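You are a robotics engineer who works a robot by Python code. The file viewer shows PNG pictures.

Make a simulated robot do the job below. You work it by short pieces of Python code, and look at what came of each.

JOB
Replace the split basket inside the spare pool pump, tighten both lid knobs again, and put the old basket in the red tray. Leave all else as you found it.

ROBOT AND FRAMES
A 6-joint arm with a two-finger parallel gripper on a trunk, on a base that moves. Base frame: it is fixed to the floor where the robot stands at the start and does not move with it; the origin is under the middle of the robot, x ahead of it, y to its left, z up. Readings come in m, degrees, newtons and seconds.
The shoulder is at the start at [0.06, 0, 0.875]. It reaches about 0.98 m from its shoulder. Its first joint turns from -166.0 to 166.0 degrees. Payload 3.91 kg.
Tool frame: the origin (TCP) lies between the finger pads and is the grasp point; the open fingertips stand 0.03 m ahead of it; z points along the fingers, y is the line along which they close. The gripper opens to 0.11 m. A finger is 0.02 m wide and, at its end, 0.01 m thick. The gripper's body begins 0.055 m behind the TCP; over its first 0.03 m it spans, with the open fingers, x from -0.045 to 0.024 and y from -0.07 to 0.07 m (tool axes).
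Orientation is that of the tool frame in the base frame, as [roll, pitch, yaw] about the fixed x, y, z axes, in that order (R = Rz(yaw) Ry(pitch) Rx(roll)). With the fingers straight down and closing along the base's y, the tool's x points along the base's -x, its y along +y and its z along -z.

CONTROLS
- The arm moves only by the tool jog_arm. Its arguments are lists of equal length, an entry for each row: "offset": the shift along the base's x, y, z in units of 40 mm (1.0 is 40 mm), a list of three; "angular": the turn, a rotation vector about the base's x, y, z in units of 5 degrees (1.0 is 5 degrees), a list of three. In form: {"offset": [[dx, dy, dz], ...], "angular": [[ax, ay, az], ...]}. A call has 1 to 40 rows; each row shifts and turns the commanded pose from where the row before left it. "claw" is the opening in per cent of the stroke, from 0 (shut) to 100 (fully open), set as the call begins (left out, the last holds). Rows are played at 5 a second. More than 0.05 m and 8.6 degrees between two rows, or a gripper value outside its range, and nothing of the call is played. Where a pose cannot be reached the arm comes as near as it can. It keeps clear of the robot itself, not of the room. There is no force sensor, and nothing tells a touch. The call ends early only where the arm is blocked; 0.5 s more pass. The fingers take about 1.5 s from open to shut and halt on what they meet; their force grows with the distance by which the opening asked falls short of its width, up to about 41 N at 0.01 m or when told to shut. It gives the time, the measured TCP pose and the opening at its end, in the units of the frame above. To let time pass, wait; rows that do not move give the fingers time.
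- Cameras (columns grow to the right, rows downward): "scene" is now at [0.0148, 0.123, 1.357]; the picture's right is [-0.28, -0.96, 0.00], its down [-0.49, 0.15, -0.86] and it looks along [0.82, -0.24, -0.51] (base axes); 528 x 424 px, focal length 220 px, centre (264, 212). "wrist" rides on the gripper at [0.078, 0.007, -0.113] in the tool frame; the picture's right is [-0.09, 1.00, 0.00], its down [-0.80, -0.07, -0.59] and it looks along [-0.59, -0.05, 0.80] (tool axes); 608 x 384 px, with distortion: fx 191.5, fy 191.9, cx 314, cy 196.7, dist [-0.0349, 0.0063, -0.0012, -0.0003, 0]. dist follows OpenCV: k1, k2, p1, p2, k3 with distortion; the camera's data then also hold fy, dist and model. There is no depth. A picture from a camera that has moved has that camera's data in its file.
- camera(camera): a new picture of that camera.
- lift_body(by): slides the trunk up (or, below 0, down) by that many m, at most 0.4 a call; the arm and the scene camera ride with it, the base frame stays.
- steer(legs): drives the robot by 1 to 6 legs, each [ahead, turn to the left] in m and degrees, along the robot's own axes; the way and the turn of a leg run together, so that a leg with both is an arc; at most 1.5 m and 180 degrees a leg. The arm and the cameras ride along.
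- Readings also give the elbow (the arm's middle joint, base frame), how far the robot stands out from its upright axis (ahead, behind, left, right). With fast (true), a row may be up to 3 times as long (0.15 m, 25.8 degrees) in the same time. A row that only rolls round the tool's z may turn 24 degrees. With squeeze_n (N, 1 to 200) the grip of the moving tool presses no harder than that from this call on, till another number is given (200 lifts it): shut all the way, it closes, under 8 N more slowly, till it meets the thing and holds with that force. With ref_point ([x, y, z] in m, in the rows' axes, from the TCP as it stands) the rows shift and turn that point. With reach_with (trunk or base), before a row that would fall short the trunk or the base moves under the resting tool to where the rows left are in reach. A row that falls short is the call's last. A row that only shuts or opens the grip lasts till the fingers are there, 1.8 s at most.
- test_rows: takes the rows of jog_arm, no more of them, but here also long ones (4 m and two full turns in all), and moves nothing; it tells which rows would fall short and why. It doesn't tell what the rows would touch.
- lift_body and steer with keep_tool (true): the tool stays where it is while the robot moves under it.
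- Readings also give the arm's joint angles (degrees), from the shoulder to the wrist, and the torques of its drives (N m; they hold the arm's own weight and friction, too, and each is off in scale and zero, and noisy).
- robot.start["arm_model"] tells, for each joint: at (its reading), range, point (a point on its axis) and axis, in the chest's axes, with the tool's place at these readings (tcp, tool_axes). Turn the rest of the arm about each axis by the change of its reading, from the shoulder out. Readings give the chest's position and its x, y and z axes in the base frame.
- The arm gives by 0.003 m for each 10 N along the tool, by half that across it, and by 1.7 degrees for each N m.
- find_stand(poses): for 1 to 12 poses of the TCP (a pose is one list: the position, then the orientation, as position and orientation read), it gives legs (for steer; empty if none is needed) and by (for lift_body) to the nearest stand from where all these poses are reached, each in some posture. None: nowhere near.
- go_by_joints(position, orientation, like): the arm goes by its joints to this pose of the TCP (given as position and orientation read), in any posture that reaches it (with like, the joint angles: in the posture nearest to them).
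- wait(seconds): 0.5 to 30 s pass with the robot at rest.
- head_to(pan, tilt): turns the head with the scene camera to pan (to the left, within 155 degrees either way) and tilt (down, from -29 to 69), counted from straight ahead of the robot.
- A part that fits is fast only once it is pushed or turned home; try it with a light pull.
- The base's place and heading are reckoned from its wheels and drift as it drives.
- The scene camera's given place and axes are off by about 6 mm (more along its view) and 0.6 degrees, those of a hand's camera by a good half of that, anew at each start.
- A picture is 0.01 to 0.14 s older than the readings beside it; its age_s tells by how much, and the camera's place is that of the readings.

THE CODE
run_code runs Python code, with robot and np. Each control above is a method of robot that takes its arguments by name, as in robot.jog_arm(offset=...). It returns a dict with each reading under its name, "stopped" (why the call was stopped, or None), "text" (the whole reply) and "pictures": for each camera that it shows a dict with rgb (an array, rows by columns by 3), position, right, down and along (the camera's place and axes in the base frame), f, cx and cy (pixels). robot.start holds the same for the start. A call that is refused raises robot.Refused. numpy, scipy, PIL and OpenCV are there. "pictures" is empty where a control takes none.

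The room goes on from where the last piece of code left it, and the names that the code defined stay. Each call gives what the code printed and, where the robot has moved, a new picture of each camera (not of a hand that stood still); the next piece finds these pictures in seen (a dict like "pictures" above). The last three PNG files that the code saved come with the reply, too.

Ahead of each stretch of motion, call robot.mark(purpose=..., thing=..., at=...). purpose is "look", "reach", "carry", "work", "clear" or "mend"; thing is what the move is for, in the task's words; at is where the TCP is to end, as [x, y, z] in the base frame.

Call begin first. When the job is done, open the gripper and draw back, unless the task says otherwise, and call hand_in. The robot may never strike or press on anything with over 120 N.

Request:
begin()

```text
The code runs in /workdir/runs/start0.
clock: 0.0
position: [0.469, 0.0684, 1.0325]
orientation: [179.9, 0.0, 179.9]
finger_gap: 0.1101
joint angles: [-9.5, 1.1, 0.0, 100.4, 0.0, 78.5, 9.5]
joint torques: [0.06, -9.85, 0.02, -9.19, 0.1, 0.05, 0.01]
elbow: [0.1041, 0.0065, 1.2756]
trunk travel left (down, up): [-0.3, 0.31]
robot x, y, heading: [0.0023, 0.0034, -0.1]
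stands out: [0.515, 0.26, 0.263, 0.263]
chest position: [-0.0002, 0.0, 0.8753]
chest axes: [[1.0, 0.0, -0.0001], [0.0, 1.0, 0.0], [0.0001, 0.0, 1.0]]
head pan, tilt: [-16.5, 30.9]
at 0 s; pictures: scene, wrist
```

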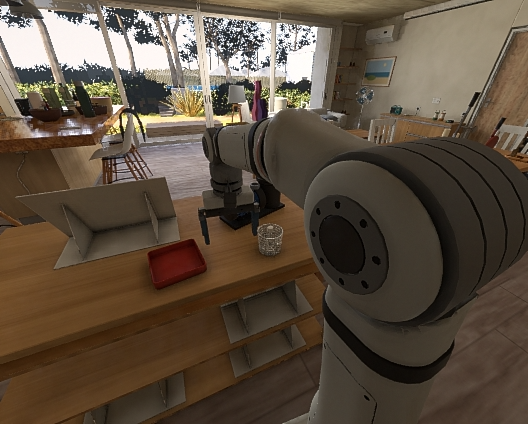

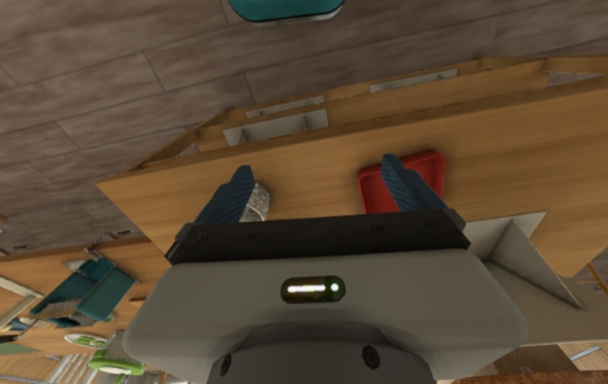

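```python
from PIL import Image
import json
s=robot.start
print(s.keys())
for k,v in s.items():
    if k not in('pictures',): print(k, v)
for k,p in s['pictures'].items():
    print(k,{a:(b if a!='rgb' else b.shape) for a,b in p.items()})
im=Image.fromarray(s['pictures']['scene']['rgb'])
im.crop((120,150,340,300)).resize((1320,900),Image.LANCZOS).save('a.png')
```

```text
dict_keys(['stopped', 'text', 'clock', 'position', 'orientation', 'finger_gap', 'joint angles', 'joint torques', 'elbow', 'trunk travel left (down, up)', 'robot x, y, heading', 'stands out', 'chest position', 'chest axes', 'head pan, tilt', 'pictures', 'arm_model'])
stopped None
text clock: 0.0
position: [0.469, 0.0684, 1.0325]
orientation: [179.9, 0.0, 179.9]
finger_gap: 0.1101
joint angles: [-9.5, 1.1, 0.0, 100.4, 0.0, 78.5, 9.5]
joint torques: [0.06, -9.85, 0.02, -9.19, 0.1, 0.05, 0.01]
elbow: [0.1041, 0.0065, 1.2756]
trunk travel left (down, up): [-0.3, 0.31]
robot x, y, heading: [0.0023, 0.0034, -0.1]
stands out: [0.515, 0.26, 0.263, 0.263]
chest position: [-0.0002, 0.0, 0.8753]
chest axes: [[1.0, 0.0, -0.0001], [0.0, 1.0, 0.0], [0.0001, 0.0, 1.0]]
head pan, tilt: [-16.5, 30.9]
clock 0.0
position [0.469, 0.0684, 1.0325]
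orientation [179.9, 0.0, 179.9]
finger_gap 0.1101
joint angles [-9.5, 1.1, 0.0, 100.4, 0.0, 78.5, 9.5]
joint torques [0.06, -9.85, 0.02, -9.19, 0.1, 0.05, 0.01]
elbow [0.1041, 0.0065, 1.2756]
trunk travel left (down, up) [-0.3, 0.31]
robot x, y, heading [0.0023, 0.0034, -0.1]
stands out [0.515, 0.26, 0.263, 0.263]
chest position [-0.0002, 0.0, 0.8753]
chest axes [[1.0, 0.0, -0.0001], [0.0, 1.0, 0.0], [0.0001, 0.0, 1.0]]
head pan, tilt [-16.5, 30.9]
arm_model {'at': [-9.47, 1.06, 0.0, 100.42, 0.0, 78.52, 9.46], 'range': [[-164.0, 164.0], [-84.0, 118.0], [0.0, 0.0], [2.0, 147.0], [-164.0, 164.0], [-115.0, 115.0], [-172.0, 172.0]], 'point': [[0.0599, 0.0, -0.1598], [0.0599, 0.0, 0.0002], [0.0621, 0.0003, 0.1201], [0.1045, 0.0074, 0.3994], [0.2264, 0.0277, 0.4129], [0.4696, 0.0683, 0.3628], [0.4696, 0.0683, 0.2928]], 'axis': [[0.0001, 0.0, -1.0], [-0.1645, 0.9864, 0.0], [0.0, 0.0, 0.0], [-0.1645, 0.9864, 0.0], [0.9667, 0.1612, -0.199], [-0.1645, 0.9864, 0.0001], [0.0001, 0.0001, -1.0]], 'slides': [False, False, False, False, False, False, False], 'tcp': [0.4696, 0.0683, 0.1578], 'tool_axes': [[-1.0, -0.0001, -0.0001], [-0.0001, 1.0, 0.0001], [0.0001, 0.0001, -1.0]]}
scene {'position': array([0.0148, 0.123 , 1.357 ]), 'right': array([-0.2843, -0.9587,  0.    ]), 'down': array([-0.4929,  0.1461, -0.8577]), 'along': array([ 0.8223, -0.2439, -0.5141]), 'f': 220.0, 'cx': 264.0, 'cy': 212.0, 'age_s': 0.034, 'rgb': (424, 528, 3)}
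wrist {'position': array([0.3913, 0.075 , 1.1437]), 'right': array([ 8.790e-02,  9.961e-01, -6.000e-04]), 'down': array([ 0.8013, -0.0703,  0.5941]), 'along': array([ 0.5918, -0.0527, -0.8044]), 'f': 191.5, 'cx': 314.0, 'cy': 196.7, 'fy': 191.9, 'dist': array([-0.0349,  0.0063, -0.0012, -0.0003,  0.    ]), 'model': 'radial', 'age_s': 0.043, 'rgb': (384, 608, 3)}
at 0 s; pictures: a.png
```

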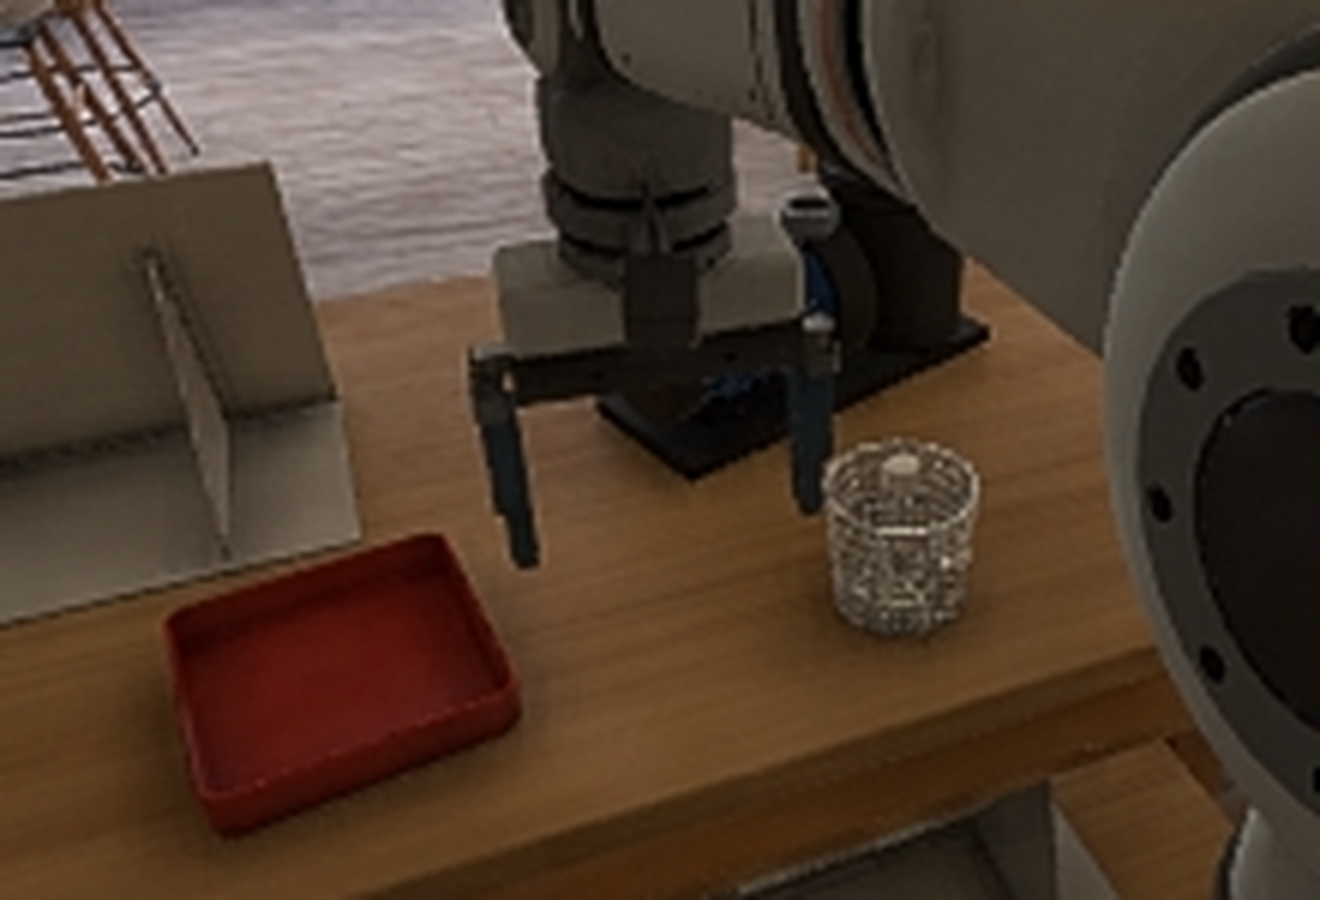

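```python
import cv2
from scipy.spatial.transform import Rotation as Rot
def ray(p,u,v):
    if 'dist' in p:
        K=np.array([[p['f'],0,p['cx']],[0,p['fy'],p['cy']],[0,0,1.]])
        xy=cv2.undistortPointsIter(np.array([[[u,v]]],float),K,np.array(p['dist']),None,None,(3,100,1e-9))[0,0]
    else:
        xy=np.array([(u-p['cx'])/p['f'],(v-p['cy'])/p['f']])
    d=np.array(p['along'])+xy[0]*np.array(p['right'])+xy[1]*np.array(p['down'])
    return np.array(p['position']),d/np.linalg.norm(d)
def proj(p,X):
    X=np.atleast_2d(np.array(X,float))-np.array(p['position'])
    c=np.stack([X@p['right'],X@p['down'],X@p['along']],1)
    if 'dist' in p:
        K=np.array([[p['f'],0,p['cx']],[0,p['fy'],p['cy']],[0,0,1.]])
        return cv2.projectPoints(c,np.zeros(3),np.zeros(3),K,np.array(p['dist']))[0][:,0]
    return np.stack([p['cx']+p['f']*c[:,0]/c[:,2],p['cy']+p['f']*c[:,1]/c[:,2]],1)
def onz(p,u,v,z):
    o,d=ray(p,u,v); return o+d*(z-o[2])/d[2]
def tri(obs):
    A=np.zeros((3,3));b=np.zeros(3);rs=[]
    for p,u,v in obs:
        o,d=ray(p,u,v);M=np.eye(3)-np.outer(d,d);A+=M;b+=M@o;rs.append((o,M))
    X=np.linalg.solve(A,b)
    return X.round(4),[round(float(np.linalg.norm(M@(X-o))),4) for o,M in rs]
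from PIL import ImageDraw
def crop(p,box,s=6,name='a.png',gamma=1.0,grid=10,pts=None,flip=False):
    a=p['rgb']
    if gamma!=1: a=(255*(a/255.)**gamma).astype(np.uint8)
    x0,y0,x1,y1=box
    im=Image.fromarray(a).crop(box).resize(((x1-x0)*s,(y1-y0)*s),Image.BICUBIC)
    d=ImageDraw.Draw(im)
    if grid:
        for x in range((x0//grid+1)*grid,x1,grid):
            X=(x-x0+.5)*s; d.line([(X,0),(X,8)],fill=(255,255,0)); d.text((X+2,8),str(x),fill=(255,255,0))
        for y in range((y0//grid+1)*grid,y1,grid):
            Y=(y-y0+.5)*s; d.line([(0,Y),(8,Y)],fill=(255,255,0)); d.text((10,Y-5),str(y),fill=(255,255,0))
    if pts is not None:
        for u,v in pts:
            X=(u-x0+.5)*s;Y=(v-y0+.5)*s
            d.ellipse([X-1.5,Y-1.5,X+1.5,Y+1.5],fill=(0,255,0))
    im.save(name)
S0=robot.start['pictures']['scene'];W0=robot.start['pictures']['wrist']
crop(W0,(80,110,480,260),4,'a.png',grid=20)
crop(S0,(130,150,330,300),7,'b.png',gamma=0.7)
```

```text
at 0 s; pictures: a.png, b.png
```

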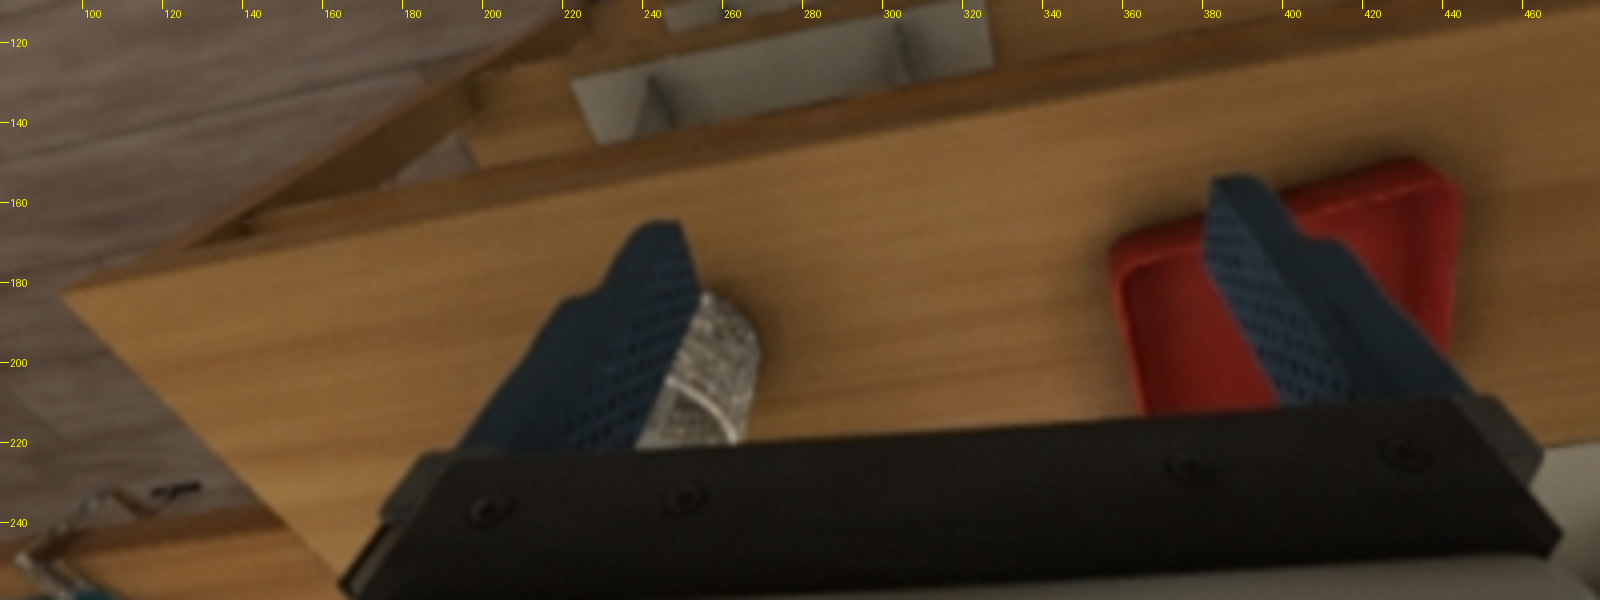

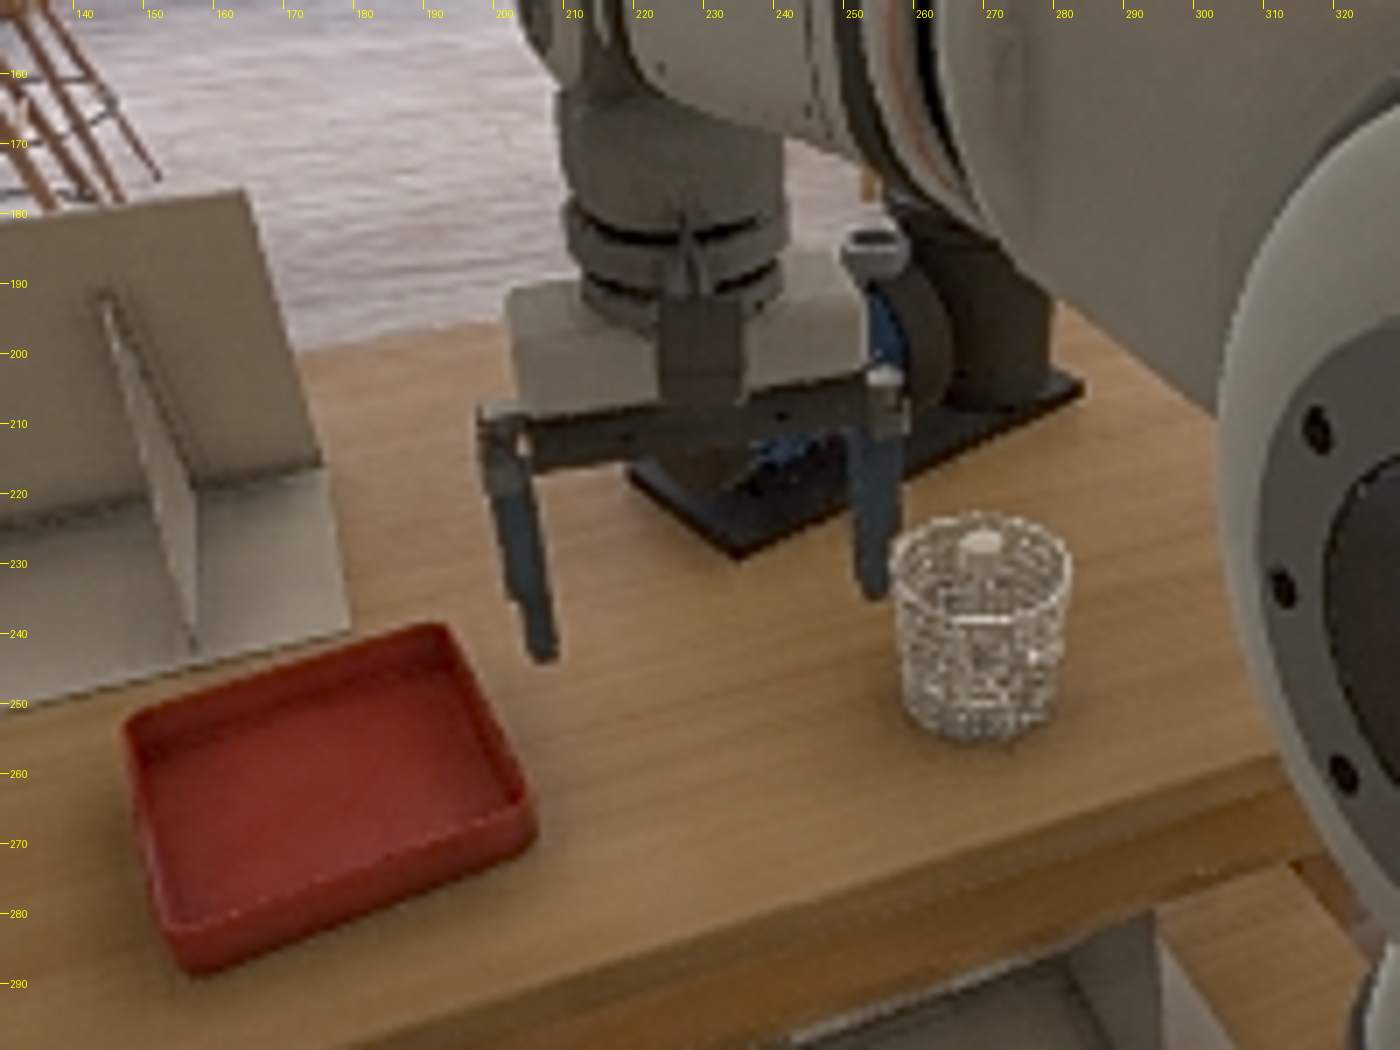

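```python
print('tray rim near-left',tri([(S0,154,282),(W0,440,153.5)]))
print('tray rim near-right',tri([(S0,205,264),(W0,359.5,177.5)]))
print('tray base near-left',tri([(S0,156,289),(W0,434,148.5)]))
print('stand corner',tri([(S0,179.5,239.5),(W0,464,221)]))
for z in (0.78,0.8,0.82,0.85):
    print(z,'table corner',onz(W0,95,183,z).round(3),'edge',onz(W0,460,118,z).round(3),'edge scene',onz(S0,311,257,z).round(3),onz(S0,180,298,z).round(3),'right edge',onz(S0,303,209,z).round(3),onz(S0,281,192,z).round(3),onz(W0,164,252,z).round(3))
    print('  pump base',onz(S0,235,229.5,z).round(3),onz(S0,284.5,205.5,z).round(3),onz(S0,219.5,218,z).round(3),'basket',onz(S0,269.5,250,z).round(3),'far',onz(S0,172,200,z).round(3))
```

```text
tray rim near-left (array([0.5644, 0.3093, 0.8107]), [0.0105, 0.0105])
tray rim near-right (array([0.592 , 0.1524, 0.8237]), [0.0067, 0.0067])
tray base near-left (array([0.5662, 0.3124, 0.7795]), [0.0086, 0.0086])
stand corner (array([0.5277, 0.2085, 1.0018]), [0.0094, 0.0094])
0.78 table corner [ 0.576 -0.453  0.78 ] edge [0.503 0.335 0.78 ] edge scene [ 0.568 -0.227  0.78 ] [0.516 0.245 0.78 ] right edge [ 0.909 -0.355  0.78 ] [ 1.133 -0.315  0.78 ] [ 0.83  -0.429  0.78 ]
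  pump base [0.828 0.018 0.78 ] [ 0.971 -0.275  0.78 ] [0.945 0.074 0.78 ] basket [ 0.651 -0.088  0.78 ] far [1.21  0.307 0.78 ]
0.8 table corner [ 0.566 -0.424  0.8  ] edge [0.497 0.321 0.8  ] edge scene [ 0.549 -0.215  0.8  ] [0.499 0.241 0.8  ] right edge [ 0.878 -0.338  0.8  ] [ 1.094 -0.3    0.8  ] [ 0.806 -0.402  0.8  ]
  pump base [0.8   0.022 0.8  ] [ 0.938 -0.262  0.8  ] [0.913 0.075 0.8  ] basket [ 0.629 -0.081  0.8  ] far [1.169 0.301 0.8  ]
0.82 table corner [ 0.556 -0.395  0.82 ] edge [0.491 0.307 0.82 ] edge scene [ 0.529 -0.203  0.82 ] [0.481 0.236 0.82 ] right edge [ 0.847 -0.321  0.82 ] [ 1.055 -0.285  0.82 ] [ 0.782 -0.374  0.82 ]
  pump base [0.771 0.025 0.82 ] [ 0.905 -0.248  0.82 ] [0.88  0.077 0.82 ] basket [ 0.607 -0.074  0.82 ] far [1.127 0.294 0.82 ]
0.85 table corner [ 0.54  -0.351  0.85 ] edge [0.482 0.285 0.85 ] edge scene [ 0.501 -0.185  0.85 ] [0.455 0.23  0.85 ] right edge [ 0.801 -0.297  0.85 ] [ 0.997 -0.262  0.85 ] [ 0.746 -0.332  0.85 ]
  pump base [0.729 0.031 0.85 ] [ 0.855 -0.227  0.85 ] [0.832 0.08  0.85 ] basket [ 0.574 -0.063  0.85 ] far [1.065 0.285 0.85 ]
at 0 s; pictures: none, as the robot has not moved
```

```python
robot.mark(purpose='reach',thing='pool pump',at=[0.469,0.068,1.27])
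r=robot.lift_body(by=0.24)
print(r['text'])
S1=robot.camera(camera='scene')['pictures']['scene']
crop(S1,(150,170,350,330),7,'a.png',gamma=0.7)
```

```text
clock: 3.4
position: [0.4706, 0.0683, 1.2715]
orientation: [179.9, 0.0, 179.9]
finger_gap: 0.1101
joint angles: [-9.4, 1.1, 0.0, 100.2, 0.0, 78.7, 9.4]
joint torques: [-0.33, -10.24, 0.07, -9.28, 0.1, 0.09, 0.03]
elbow: [0.1043, 0.0067, 1.5133]
trunk travel left (down, up): [-0.54, 0.07]
robot x, y, heading: [0.0023, 0.0034, -0.1]
stands out: [0.515, 0.26, 0.263, 0.263]
chest position: [0.0006, -0.0007, 1.113]
chest axes: [[1.0, 0.0, -0.0001], [0.0, 1.0, 0.0], [0.0001, 0.0, 1.0]]
head pan, tilt: [-16.5, 30.9]
at 3 s; pictures: scene, wrist, a.png
```

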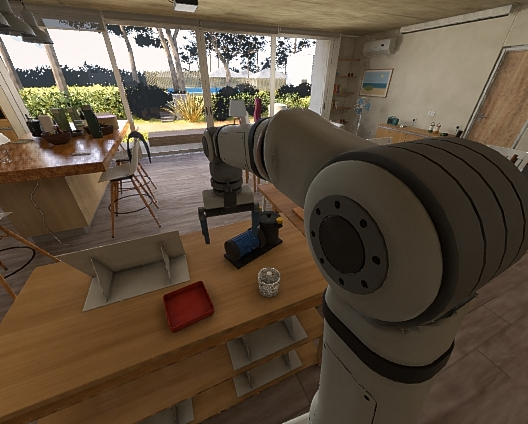

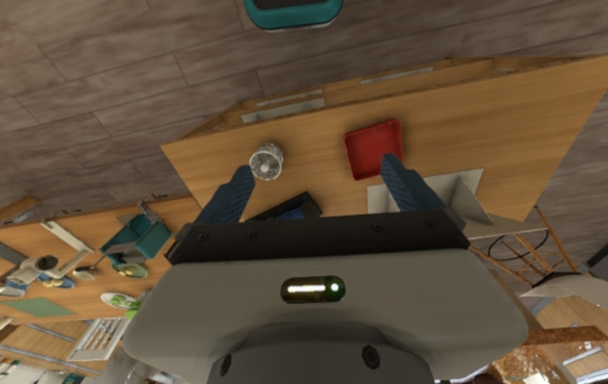

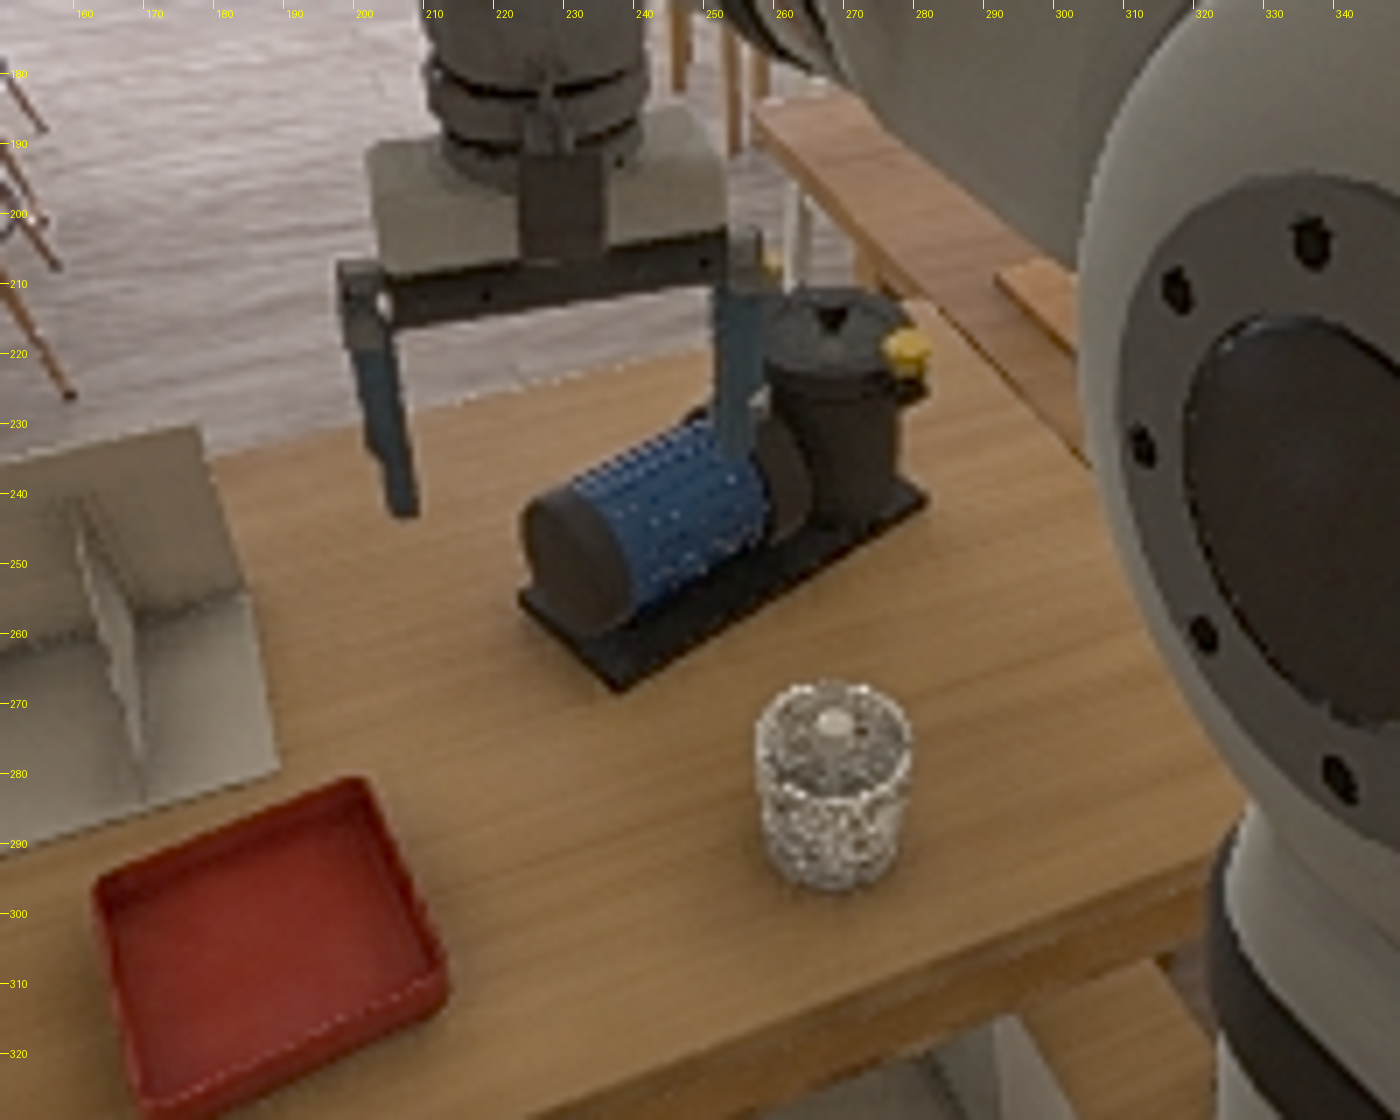

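```python
W1=seen['wrist']
print('pump base near',tri([(S0,235,229.5),(S1,238,268.5)]))
print('pump base right',tri([(S0,284.5,205),(S1,282,241)]))
print('stand corner',tri([(S0,179.5,239.5),(S1,189.3,279.5)]))
print('basket knob',tri([(S0,269.8,227),(S1,268.8,272.7),(W1,265.5,165)]))
for z in (0.92,0.95,0.98):
    print(z,'knobA',onz(S1,279.3,219,z).round(3),'knobB',onz(S1,258.5,207.5,z).round(3),'grip',onz(S1,268.5,214,z).round(3))
crop(W1,(150,110,430,240),5,'a.png',gamma=0.7,grid=10)
```

```text
pump base near (array([0.8153, 0.0202, 0.789 ]), [0.0005, 0.0005])
pump base right (array([ 0.9471, -0.2636,  0.798 ]), [0.0014, 0.0014])
stand corner (array([0.8132, 0.2542, 0.7867]), [0.0003, 0.0003])
basket knob (array([ 0.6215, -0.0777,  0.9165]), [0.0034, 0.006, 0.0028])
0.92 knobA [ 0.996 -0.259  0.92 ] knobB [ 1.156 -0.18   0.92 ] grip [ 1.065 -0.216  0.92 ]
0.95 knobA [ 0.952 -0.242  0.95 ] knobB [ 1.105 -0.167  0.95 ] grip [ 1.019 -0.201  0.95 ]
0.98 knobA [ 0.909 -0.225  0.98 ] knobB [ 1.055 -0.153  0.98 ] grip [ 0.972 -0.186  0.98 ]
at 3 s; pictures: a.png
```

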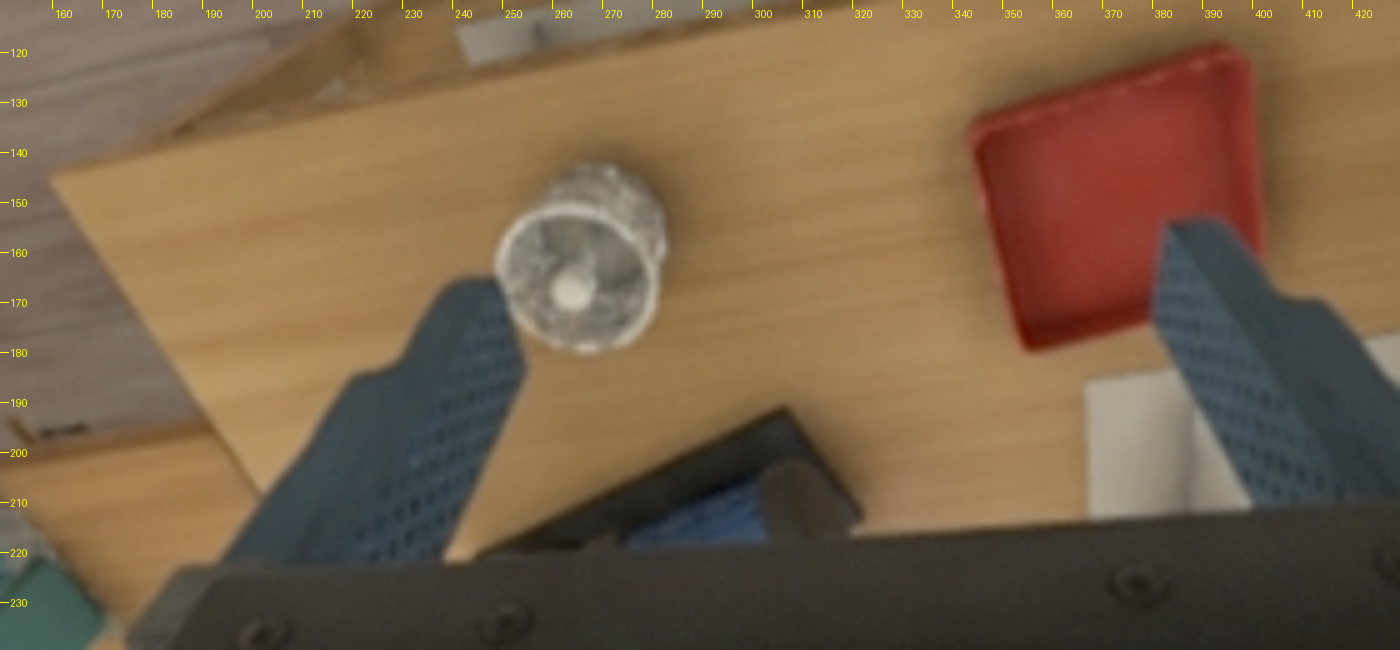

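```python
crop(W1,(140,0,608,160),3,'a.png',gamma=0.7,grid=20)
crop(W0,(140,0,608,160),3,'b.png',gamma=0.7,grid=20)
crop(S1,(0,230,340,424),4,'c.png',gamma=0.7,grid=20)
print('corner',tri([(W0,95,183),(W1,159.5,145)]))
zt=0.787
for u,v in [(159.5,145),(310,109),(200,205)]: print(onz(W1,u,v,zt).round(3))
for u,v in [(283,213),(305,236),(325,289),(225,328),(180,235)]: print(onz(S1,u,v,zt).round(3))
poses=[[1.055,-0.153,0.97,180,0,180],[1.055,-0.153,1.06,180,0,180],[0.98,-0.19,1.15,180,0,180],[0.63,-0.08,0.9,180,0,180],[0.66,0.23,0.9,180,0,180]]
print(robot.find_stand(poses=poses)['text'])
```

```text
corner (array([ 0.5818, -0.4661,  0.7706]), [0.0012, 0.0012])
[ 0.578 -0.451  0.787]
[0.515 0.053 0.787]
[ 0.834 -0.426  0.787]
[ 1.256 -0.386  0.787]
[ 0.966 -0.418  0.787]
[ 0.581 -0.332  0.787]
[0.527 0.126 0.787]
[1.192 0.307 0.787]
legs: None
by: None
at 3 s; pictures: scene, wrist, a.png, b.png, c.png
```

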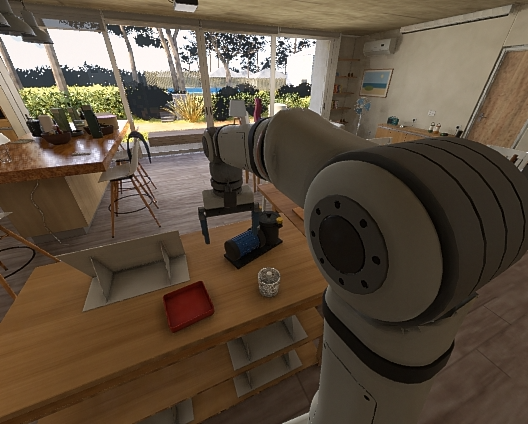

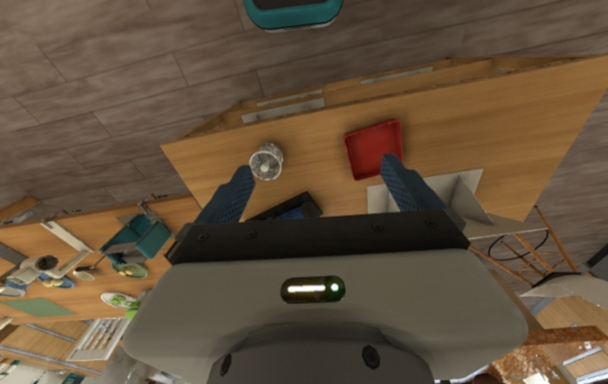

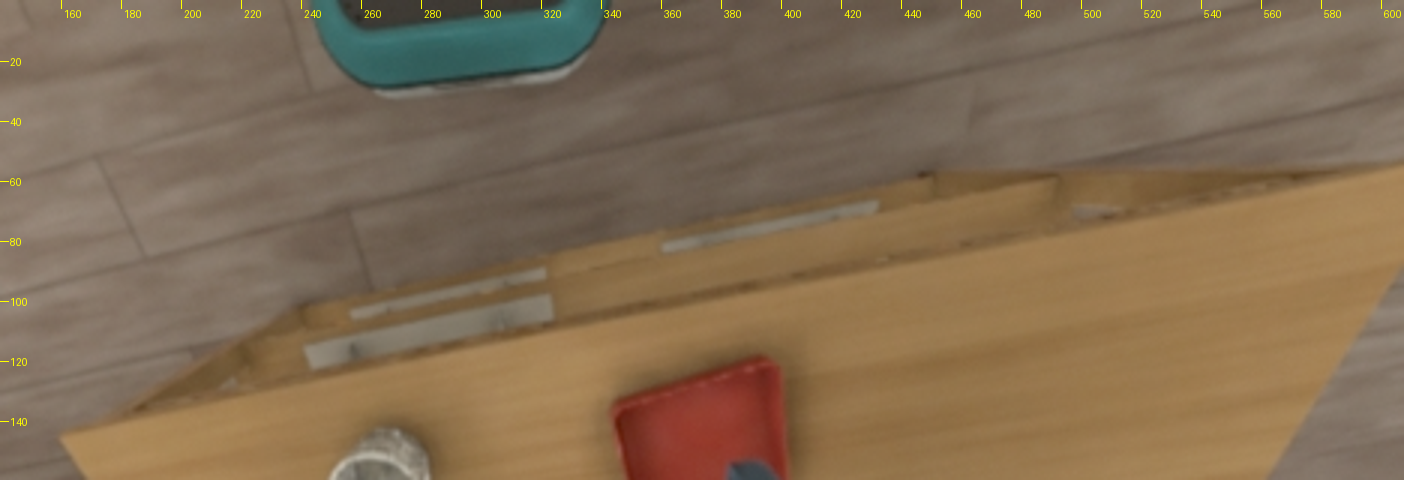

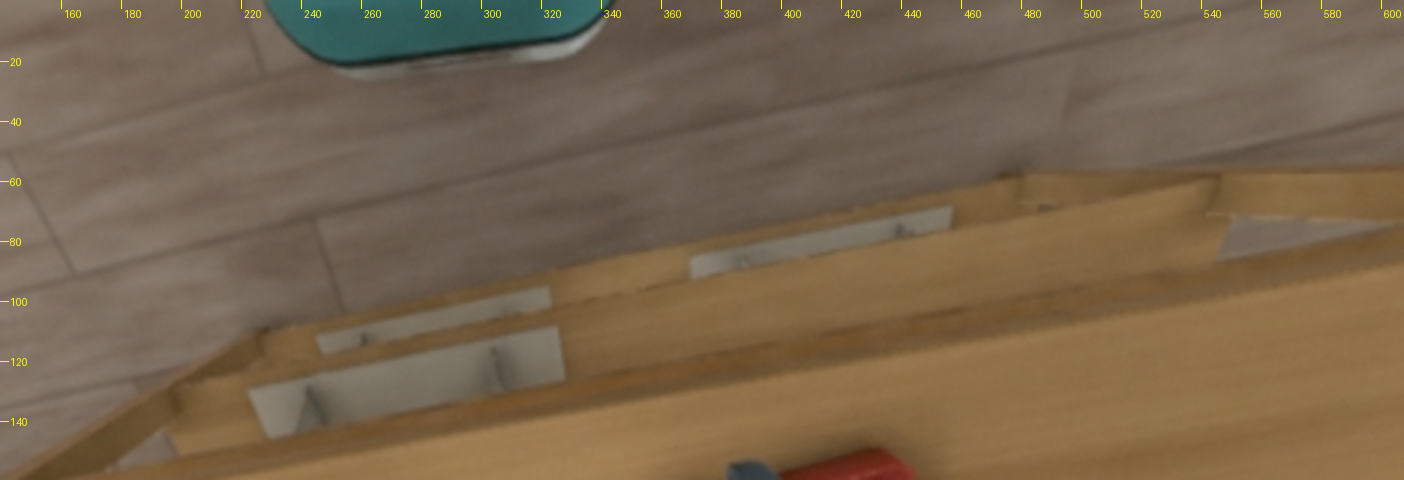

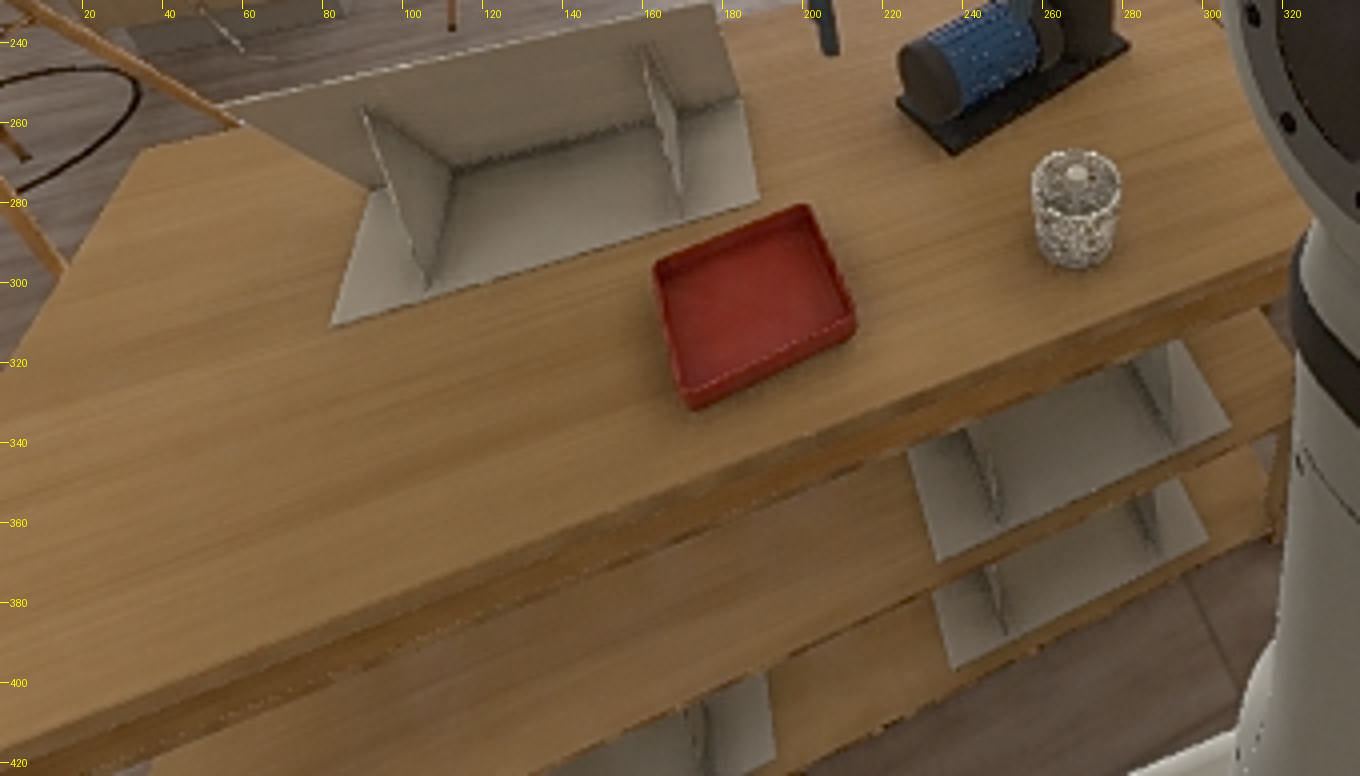

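```python
def fs(p):
    r=robot.find_stand(poses=p); return r['text'].replace('\n',' ')
for p in poses: print(p,fs([p]))
print(fs(poses[:2]));print(fs([poses[0],poses[3]]));print(fs([poses[0],poses[3],poses[4]]))
print('leg foot L',tri([(W0,477,58),(W1,448,57)]))
print('leg foot R',tri([(W0,226,110),(W1,240,102)]))
print('mid shelf R',tri([(W0,198,131),(W1,221,116.5)]))
print('mid shelf L',tri([(W0,543,58),(W1,491,58)]))
for z in (0.1,0.2,0.3): print(z,'base front',onz(W0,290,22,z).round(3),onz(W1,295,30,z).round(3))
print('other table',onz(W1,193,194,0.787).round(3),onz(W1,20,225,0.787).round(3),onz(S1,257,185,0.787).round(3),onz(S1,305,236,0.787).round(3))
```

```text
[1.055, -0.153, 0.97, 180, 0, 180] legs: [[0.0, -48.0], [1.009, 0.0], [0.0, 63.0]] by: 0.0
[1.055, -0.153, 1.06, 180, 0, 180] legs: [[0.0, -48.0], [1.009, 0.0], [0.0, 63.0]] by: 0.0
[0.98, -0.19, 1.15, 180, 0, 180] legs: [[0.0, -48.0], [1.009, 0.0], [0.0, 63.0]] by: 0.0
[0.63, -0.08, 0.9, 180, 0, 180] legs: [] by: 0.0
[0.66, 0.23, 0.9, 180, 0, 180] legs: [[0.075, 0.0]] by: 0.0
legs: [[0.0, -48.0], [1.009, 0.0], [0.0, 63.0]] by: 0.0
legs: [[0.0, -48.0], [1.009, 0.0], [0.0, 63.0]] by: 0.0
legs: None by: None
leg foot L (array([0.4511, 0.8427, 0.0525]), [0.0022, 0.0022])
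leg foot R (array([ 0.5826, -0.4191,  0.0437]), [0.0024, 0.0024])
mid shelf R (array([ 0.5947, -0.4213,  0.36  ]), [0.0019, 0.0019])
mid shelf L (array([0.4541, 0.8797, 0.3357]), [0.0002, 0.0002])
0.1 base front [ 0.264 -0.013  0.1  ] [ 0.269 -0.012  0.1  ]
0.2 base front [ 0.276 -0.005  0.2  ] [ 0.278 -0.005  0.2  ]
0.3 base front [0.288 0.004 0.3  ] [0.288 0.002 0.3  ]
other table [ 0.778 -0.43   0.787] [ 0.879 -1.324  0.787] [ 1.778 -0.334  0.787] [ 0.966 -0.418  0.787]
at 3 s; pictures: scene, wrist
```

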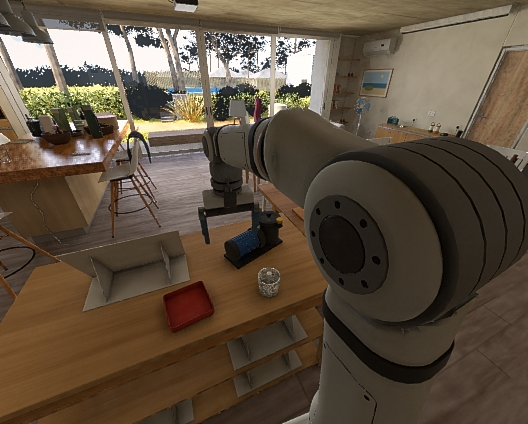

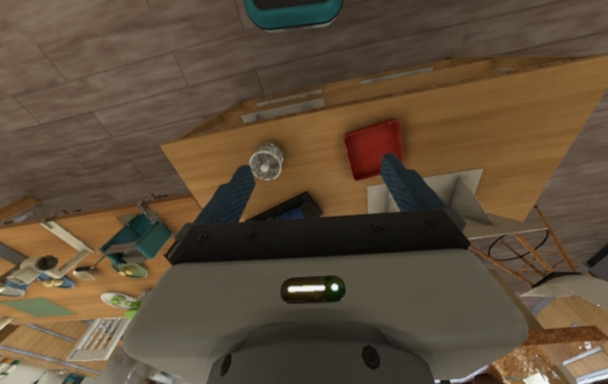

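```python
from scipy.optimize import fsolve
def roll(legs,p=(0.0023,0.0034,-0.1),n=20):
    x,y,h=p;h=np.radians(h);out=[]
    for L,a in legs:
        a=np.radians(a)
        for i in range(n):
            x+=L/n*np.cos(h+a/n/2);y+=L/n*np.sin(h+a/n/2);h+=a/n;out.append((x,y,np.degrees(h)))
    return np.array(out)
def mk(v): return [[v[0],v[1]],[v[0],6.4-v[1]],[0.03,0]]
v=fsolve(lambda v: roll(mk(v))[-1,:2]-[0.266,-0.15],[0.15,-60])
legs=mk(v);P=roll(legs);nn=np.array([0.994,0.110])
sup=[P[i,:2]@nn+0.16*(abs(np.cos(np.radians(P[i,2]-6.3)))+abs(np.sin(np.radians(P[i,2]-6.3))))+0.103 for i in range(len(P))]
print(legs,P[-1],max(sup))
robot.mark(purpose='reach',thing='pool pump',at=[0.726,-0.03,1.27])
r=robot.steer(legs=[[round(float(a),3),round(float(b),1)] for a,b in legs])
print(r['text'])
```

```text
[[np.float64(0.15103972287005069), np.float64(-70.6216448636751)], [np.float64(0.15103972287005069), np.float64(77.0216448636751)], [0.03, 0]] [ 0.266 -0.15   6.3  ] 0.510904
clock: 11.4
position: [0.7217, -0.0583, 1.2716]
orientation: [-180.0, -0.1, -175.2]
finger_gap: 0.1101
joint angles: [-9.5, 1.1, 0.0, 100.2, -0.1, 78.8, 9.5]
joint torques: [0.02, -9.7, 0.06, -9.12, 0.11, 0.08, 0.0]
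elbow: [0.3652, -0.1498, 1.5132]
trunk travel left (down, up): [-0.538, 0.072]
robot x, y, heading: [0.2641, -0.1639, 4.6]
stands out: [0.515, 0.26, 0.263, 0.263]
chest position: [0.2588, -0.1633, 1.1127]
chest axes: [[0.9967, 0.0811, -0.0004], [-0.0811, 0.9967, -0.0001], [0.0004, 0.0001, 1.0]]
head pan, tilt: [-16.5, 30.9]
at 11 s; pictures: scene, wrist
```

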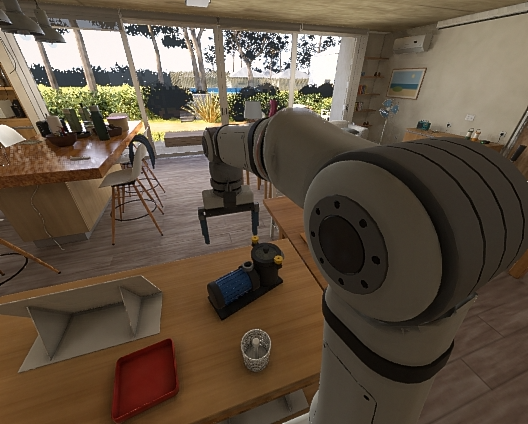

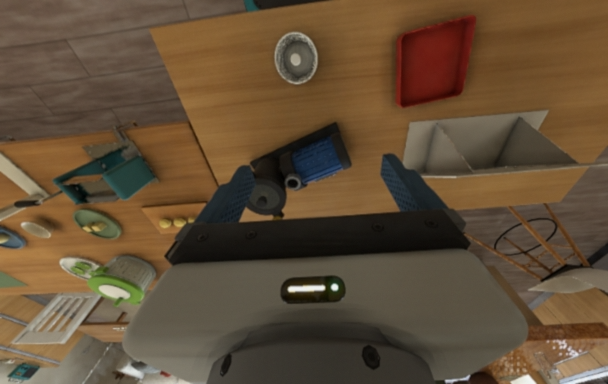

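```python
S2=seen['scene'];W2=seen['wrist']
crop(S2,(200,225,300,325),12,'a.png',gamma=0.6,grid=5)
crop(W2,(230,115,360,230),10,'b.png',gamma=0.6,grid=5)
crop(W2,(260,20,335,95),10,'c.png',gamma=0.9,grid=5)
```

```text
at 11 s; pictures: a.png, b.png, c.png
```

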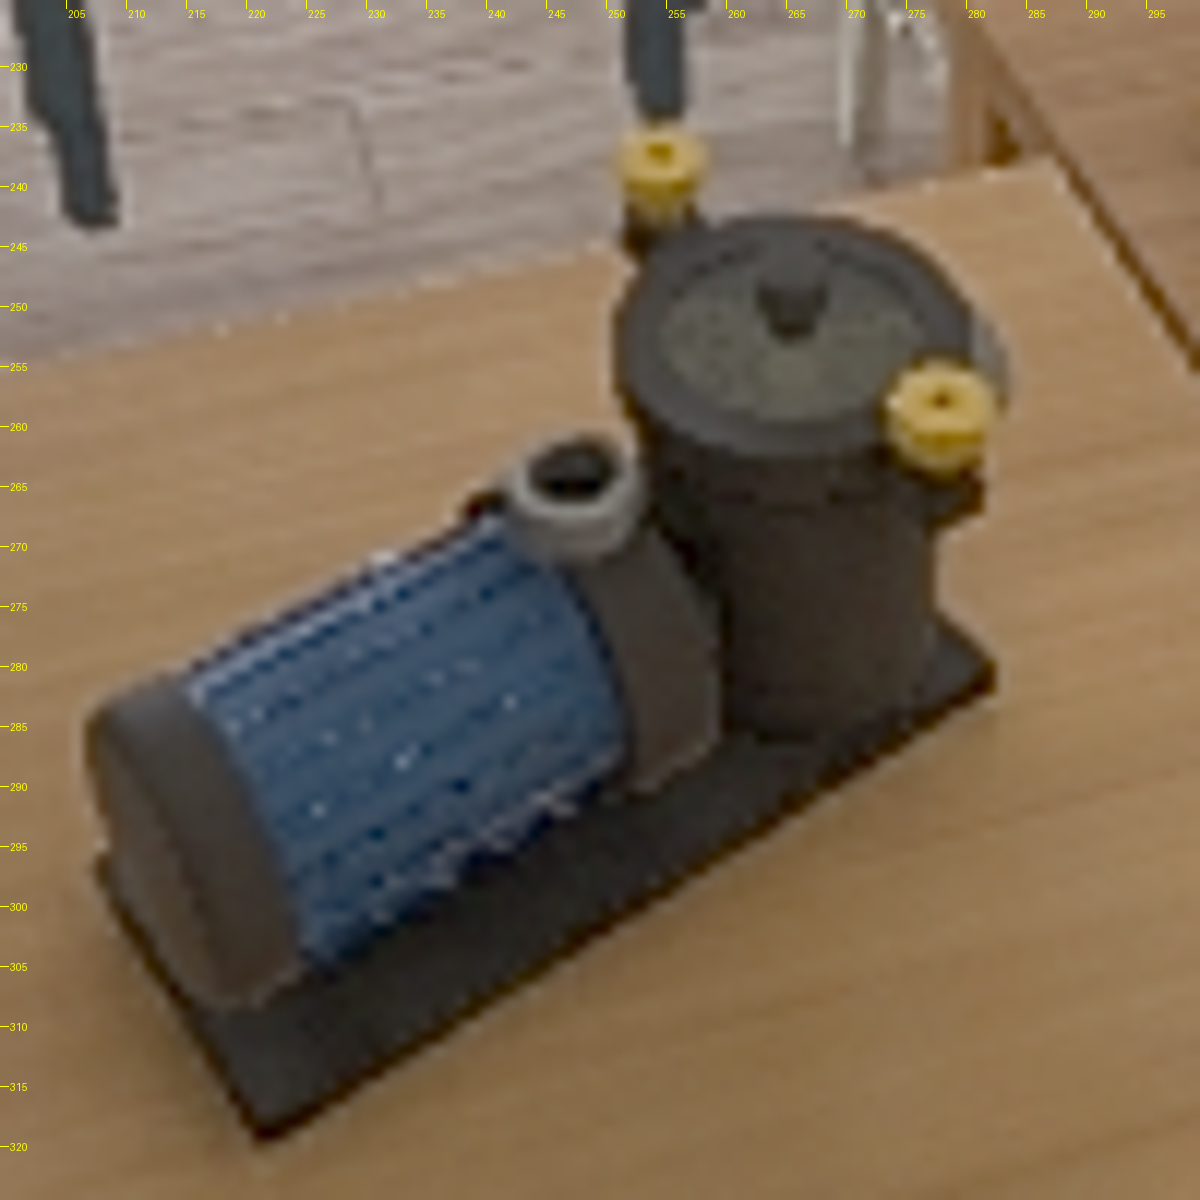

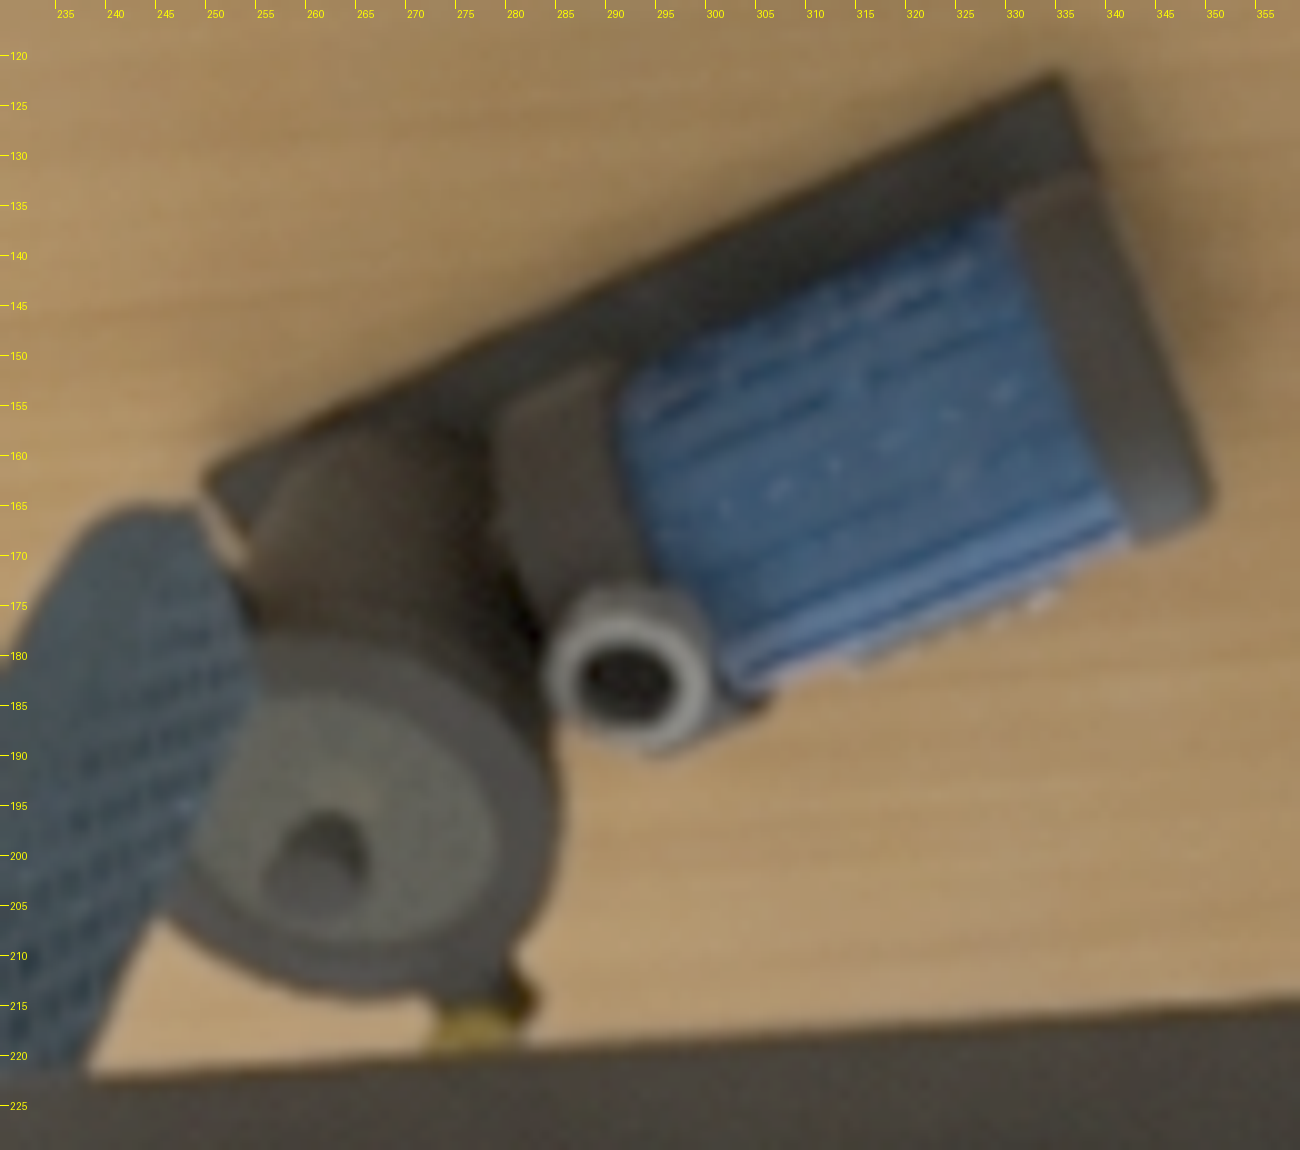

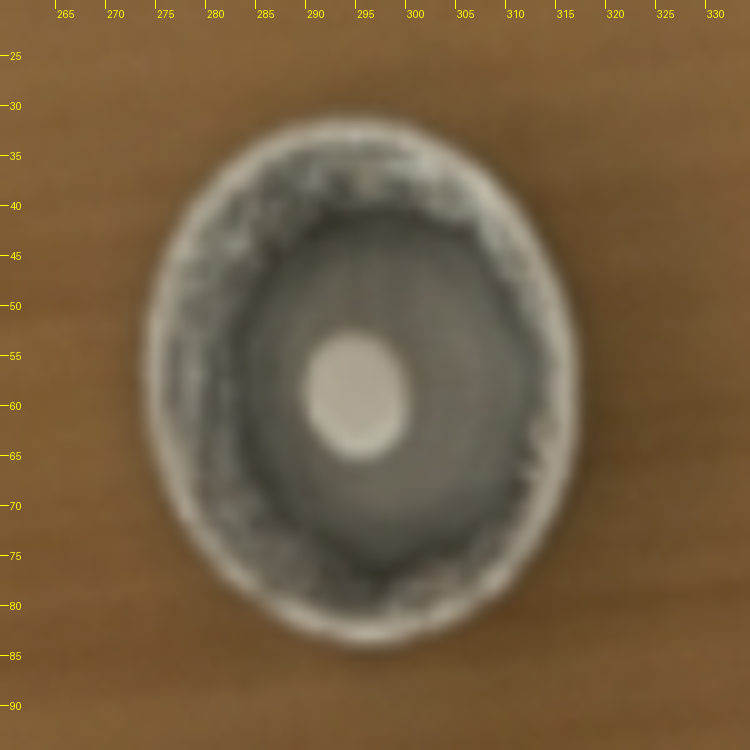

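```python
print('outlet',tri([(S2,247.2,263.7),(W2,292.2,182.7)]))
print('grip top',tri([(S2,265.5,246.7),(W2,260.7,203.2)]))
print('lid ctr',tri([(S2,265.7,252),(W2,263,196.5)]))
print('base corner',tri([(S2,221.7,319.8),(W2,335.5,121.7)]),tri([(S2,282.3,280.5),(W2,249.5,162)]))
print('basket knob',tri([(S2,256,344),(W2,295,58.7)]))
print('knobA',tri([(S2,278,257.8),(S1,279.3,218.3)]))
for z in (0.96,0.97,0.98,0.99):
    print(z,'A',onz(S2,278,257.8,z).round(3),'B',onz(S2,254.5,237.2,z).round(3),'grip',onz(S2,265.5,246.7,z).round(3))
crop(S2,(230,320,285,380),12,'a.png',gamma=0.9,grid=5)
```

```text
outlet (array([ 0.8978, -0.1104,  0.9804]), [0.0047, 0.0047])
grip top (array([ 0.9211, -0.1848,  1.0331]), [0.0012, 0.0012])
lid ctr (array([ 0.9237, -0.1864,  1.0032]), [0.0012, 0.0012])
base corner (array([0.8021, 0.0088, 0.798 ]), [0.0057, 0.0057]) (array([ 0.9084, -0.2601,  0.8405]), [0.0032, 0.0032])
basket knob (array([ 0.6461, -0.0974,  0.8734]), [0.0034, 0.0034])
knobA (array([ 0.9009, -0.2264,  0.9868]), [0.0048, 0.0048])
0.96 A [ 0.925 -0.238  0.96 ] B [ 1.083 -0.166  0.96 ] grip [ 1.005 -0.202  0.96 ]
0.97 A [ 0.915 -0.235  0.97 ] B [ 1.071 -0.164  0.97 ] grip [ 0.994 -0.2    0.97 ]
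0.98 A [ 0.904 -0.232  0.98 ] B [ 1.058 -0.162  0.98 ] grip [ 0.982 -0.197  0.98 ]
0.99 A [ 0.894 -0.229  0.99 ] B [ 1.045 -0.16   0.99 ] grip [ 0.97  -0.195  0.99 ]
at 11 s; pictures: a.png
```

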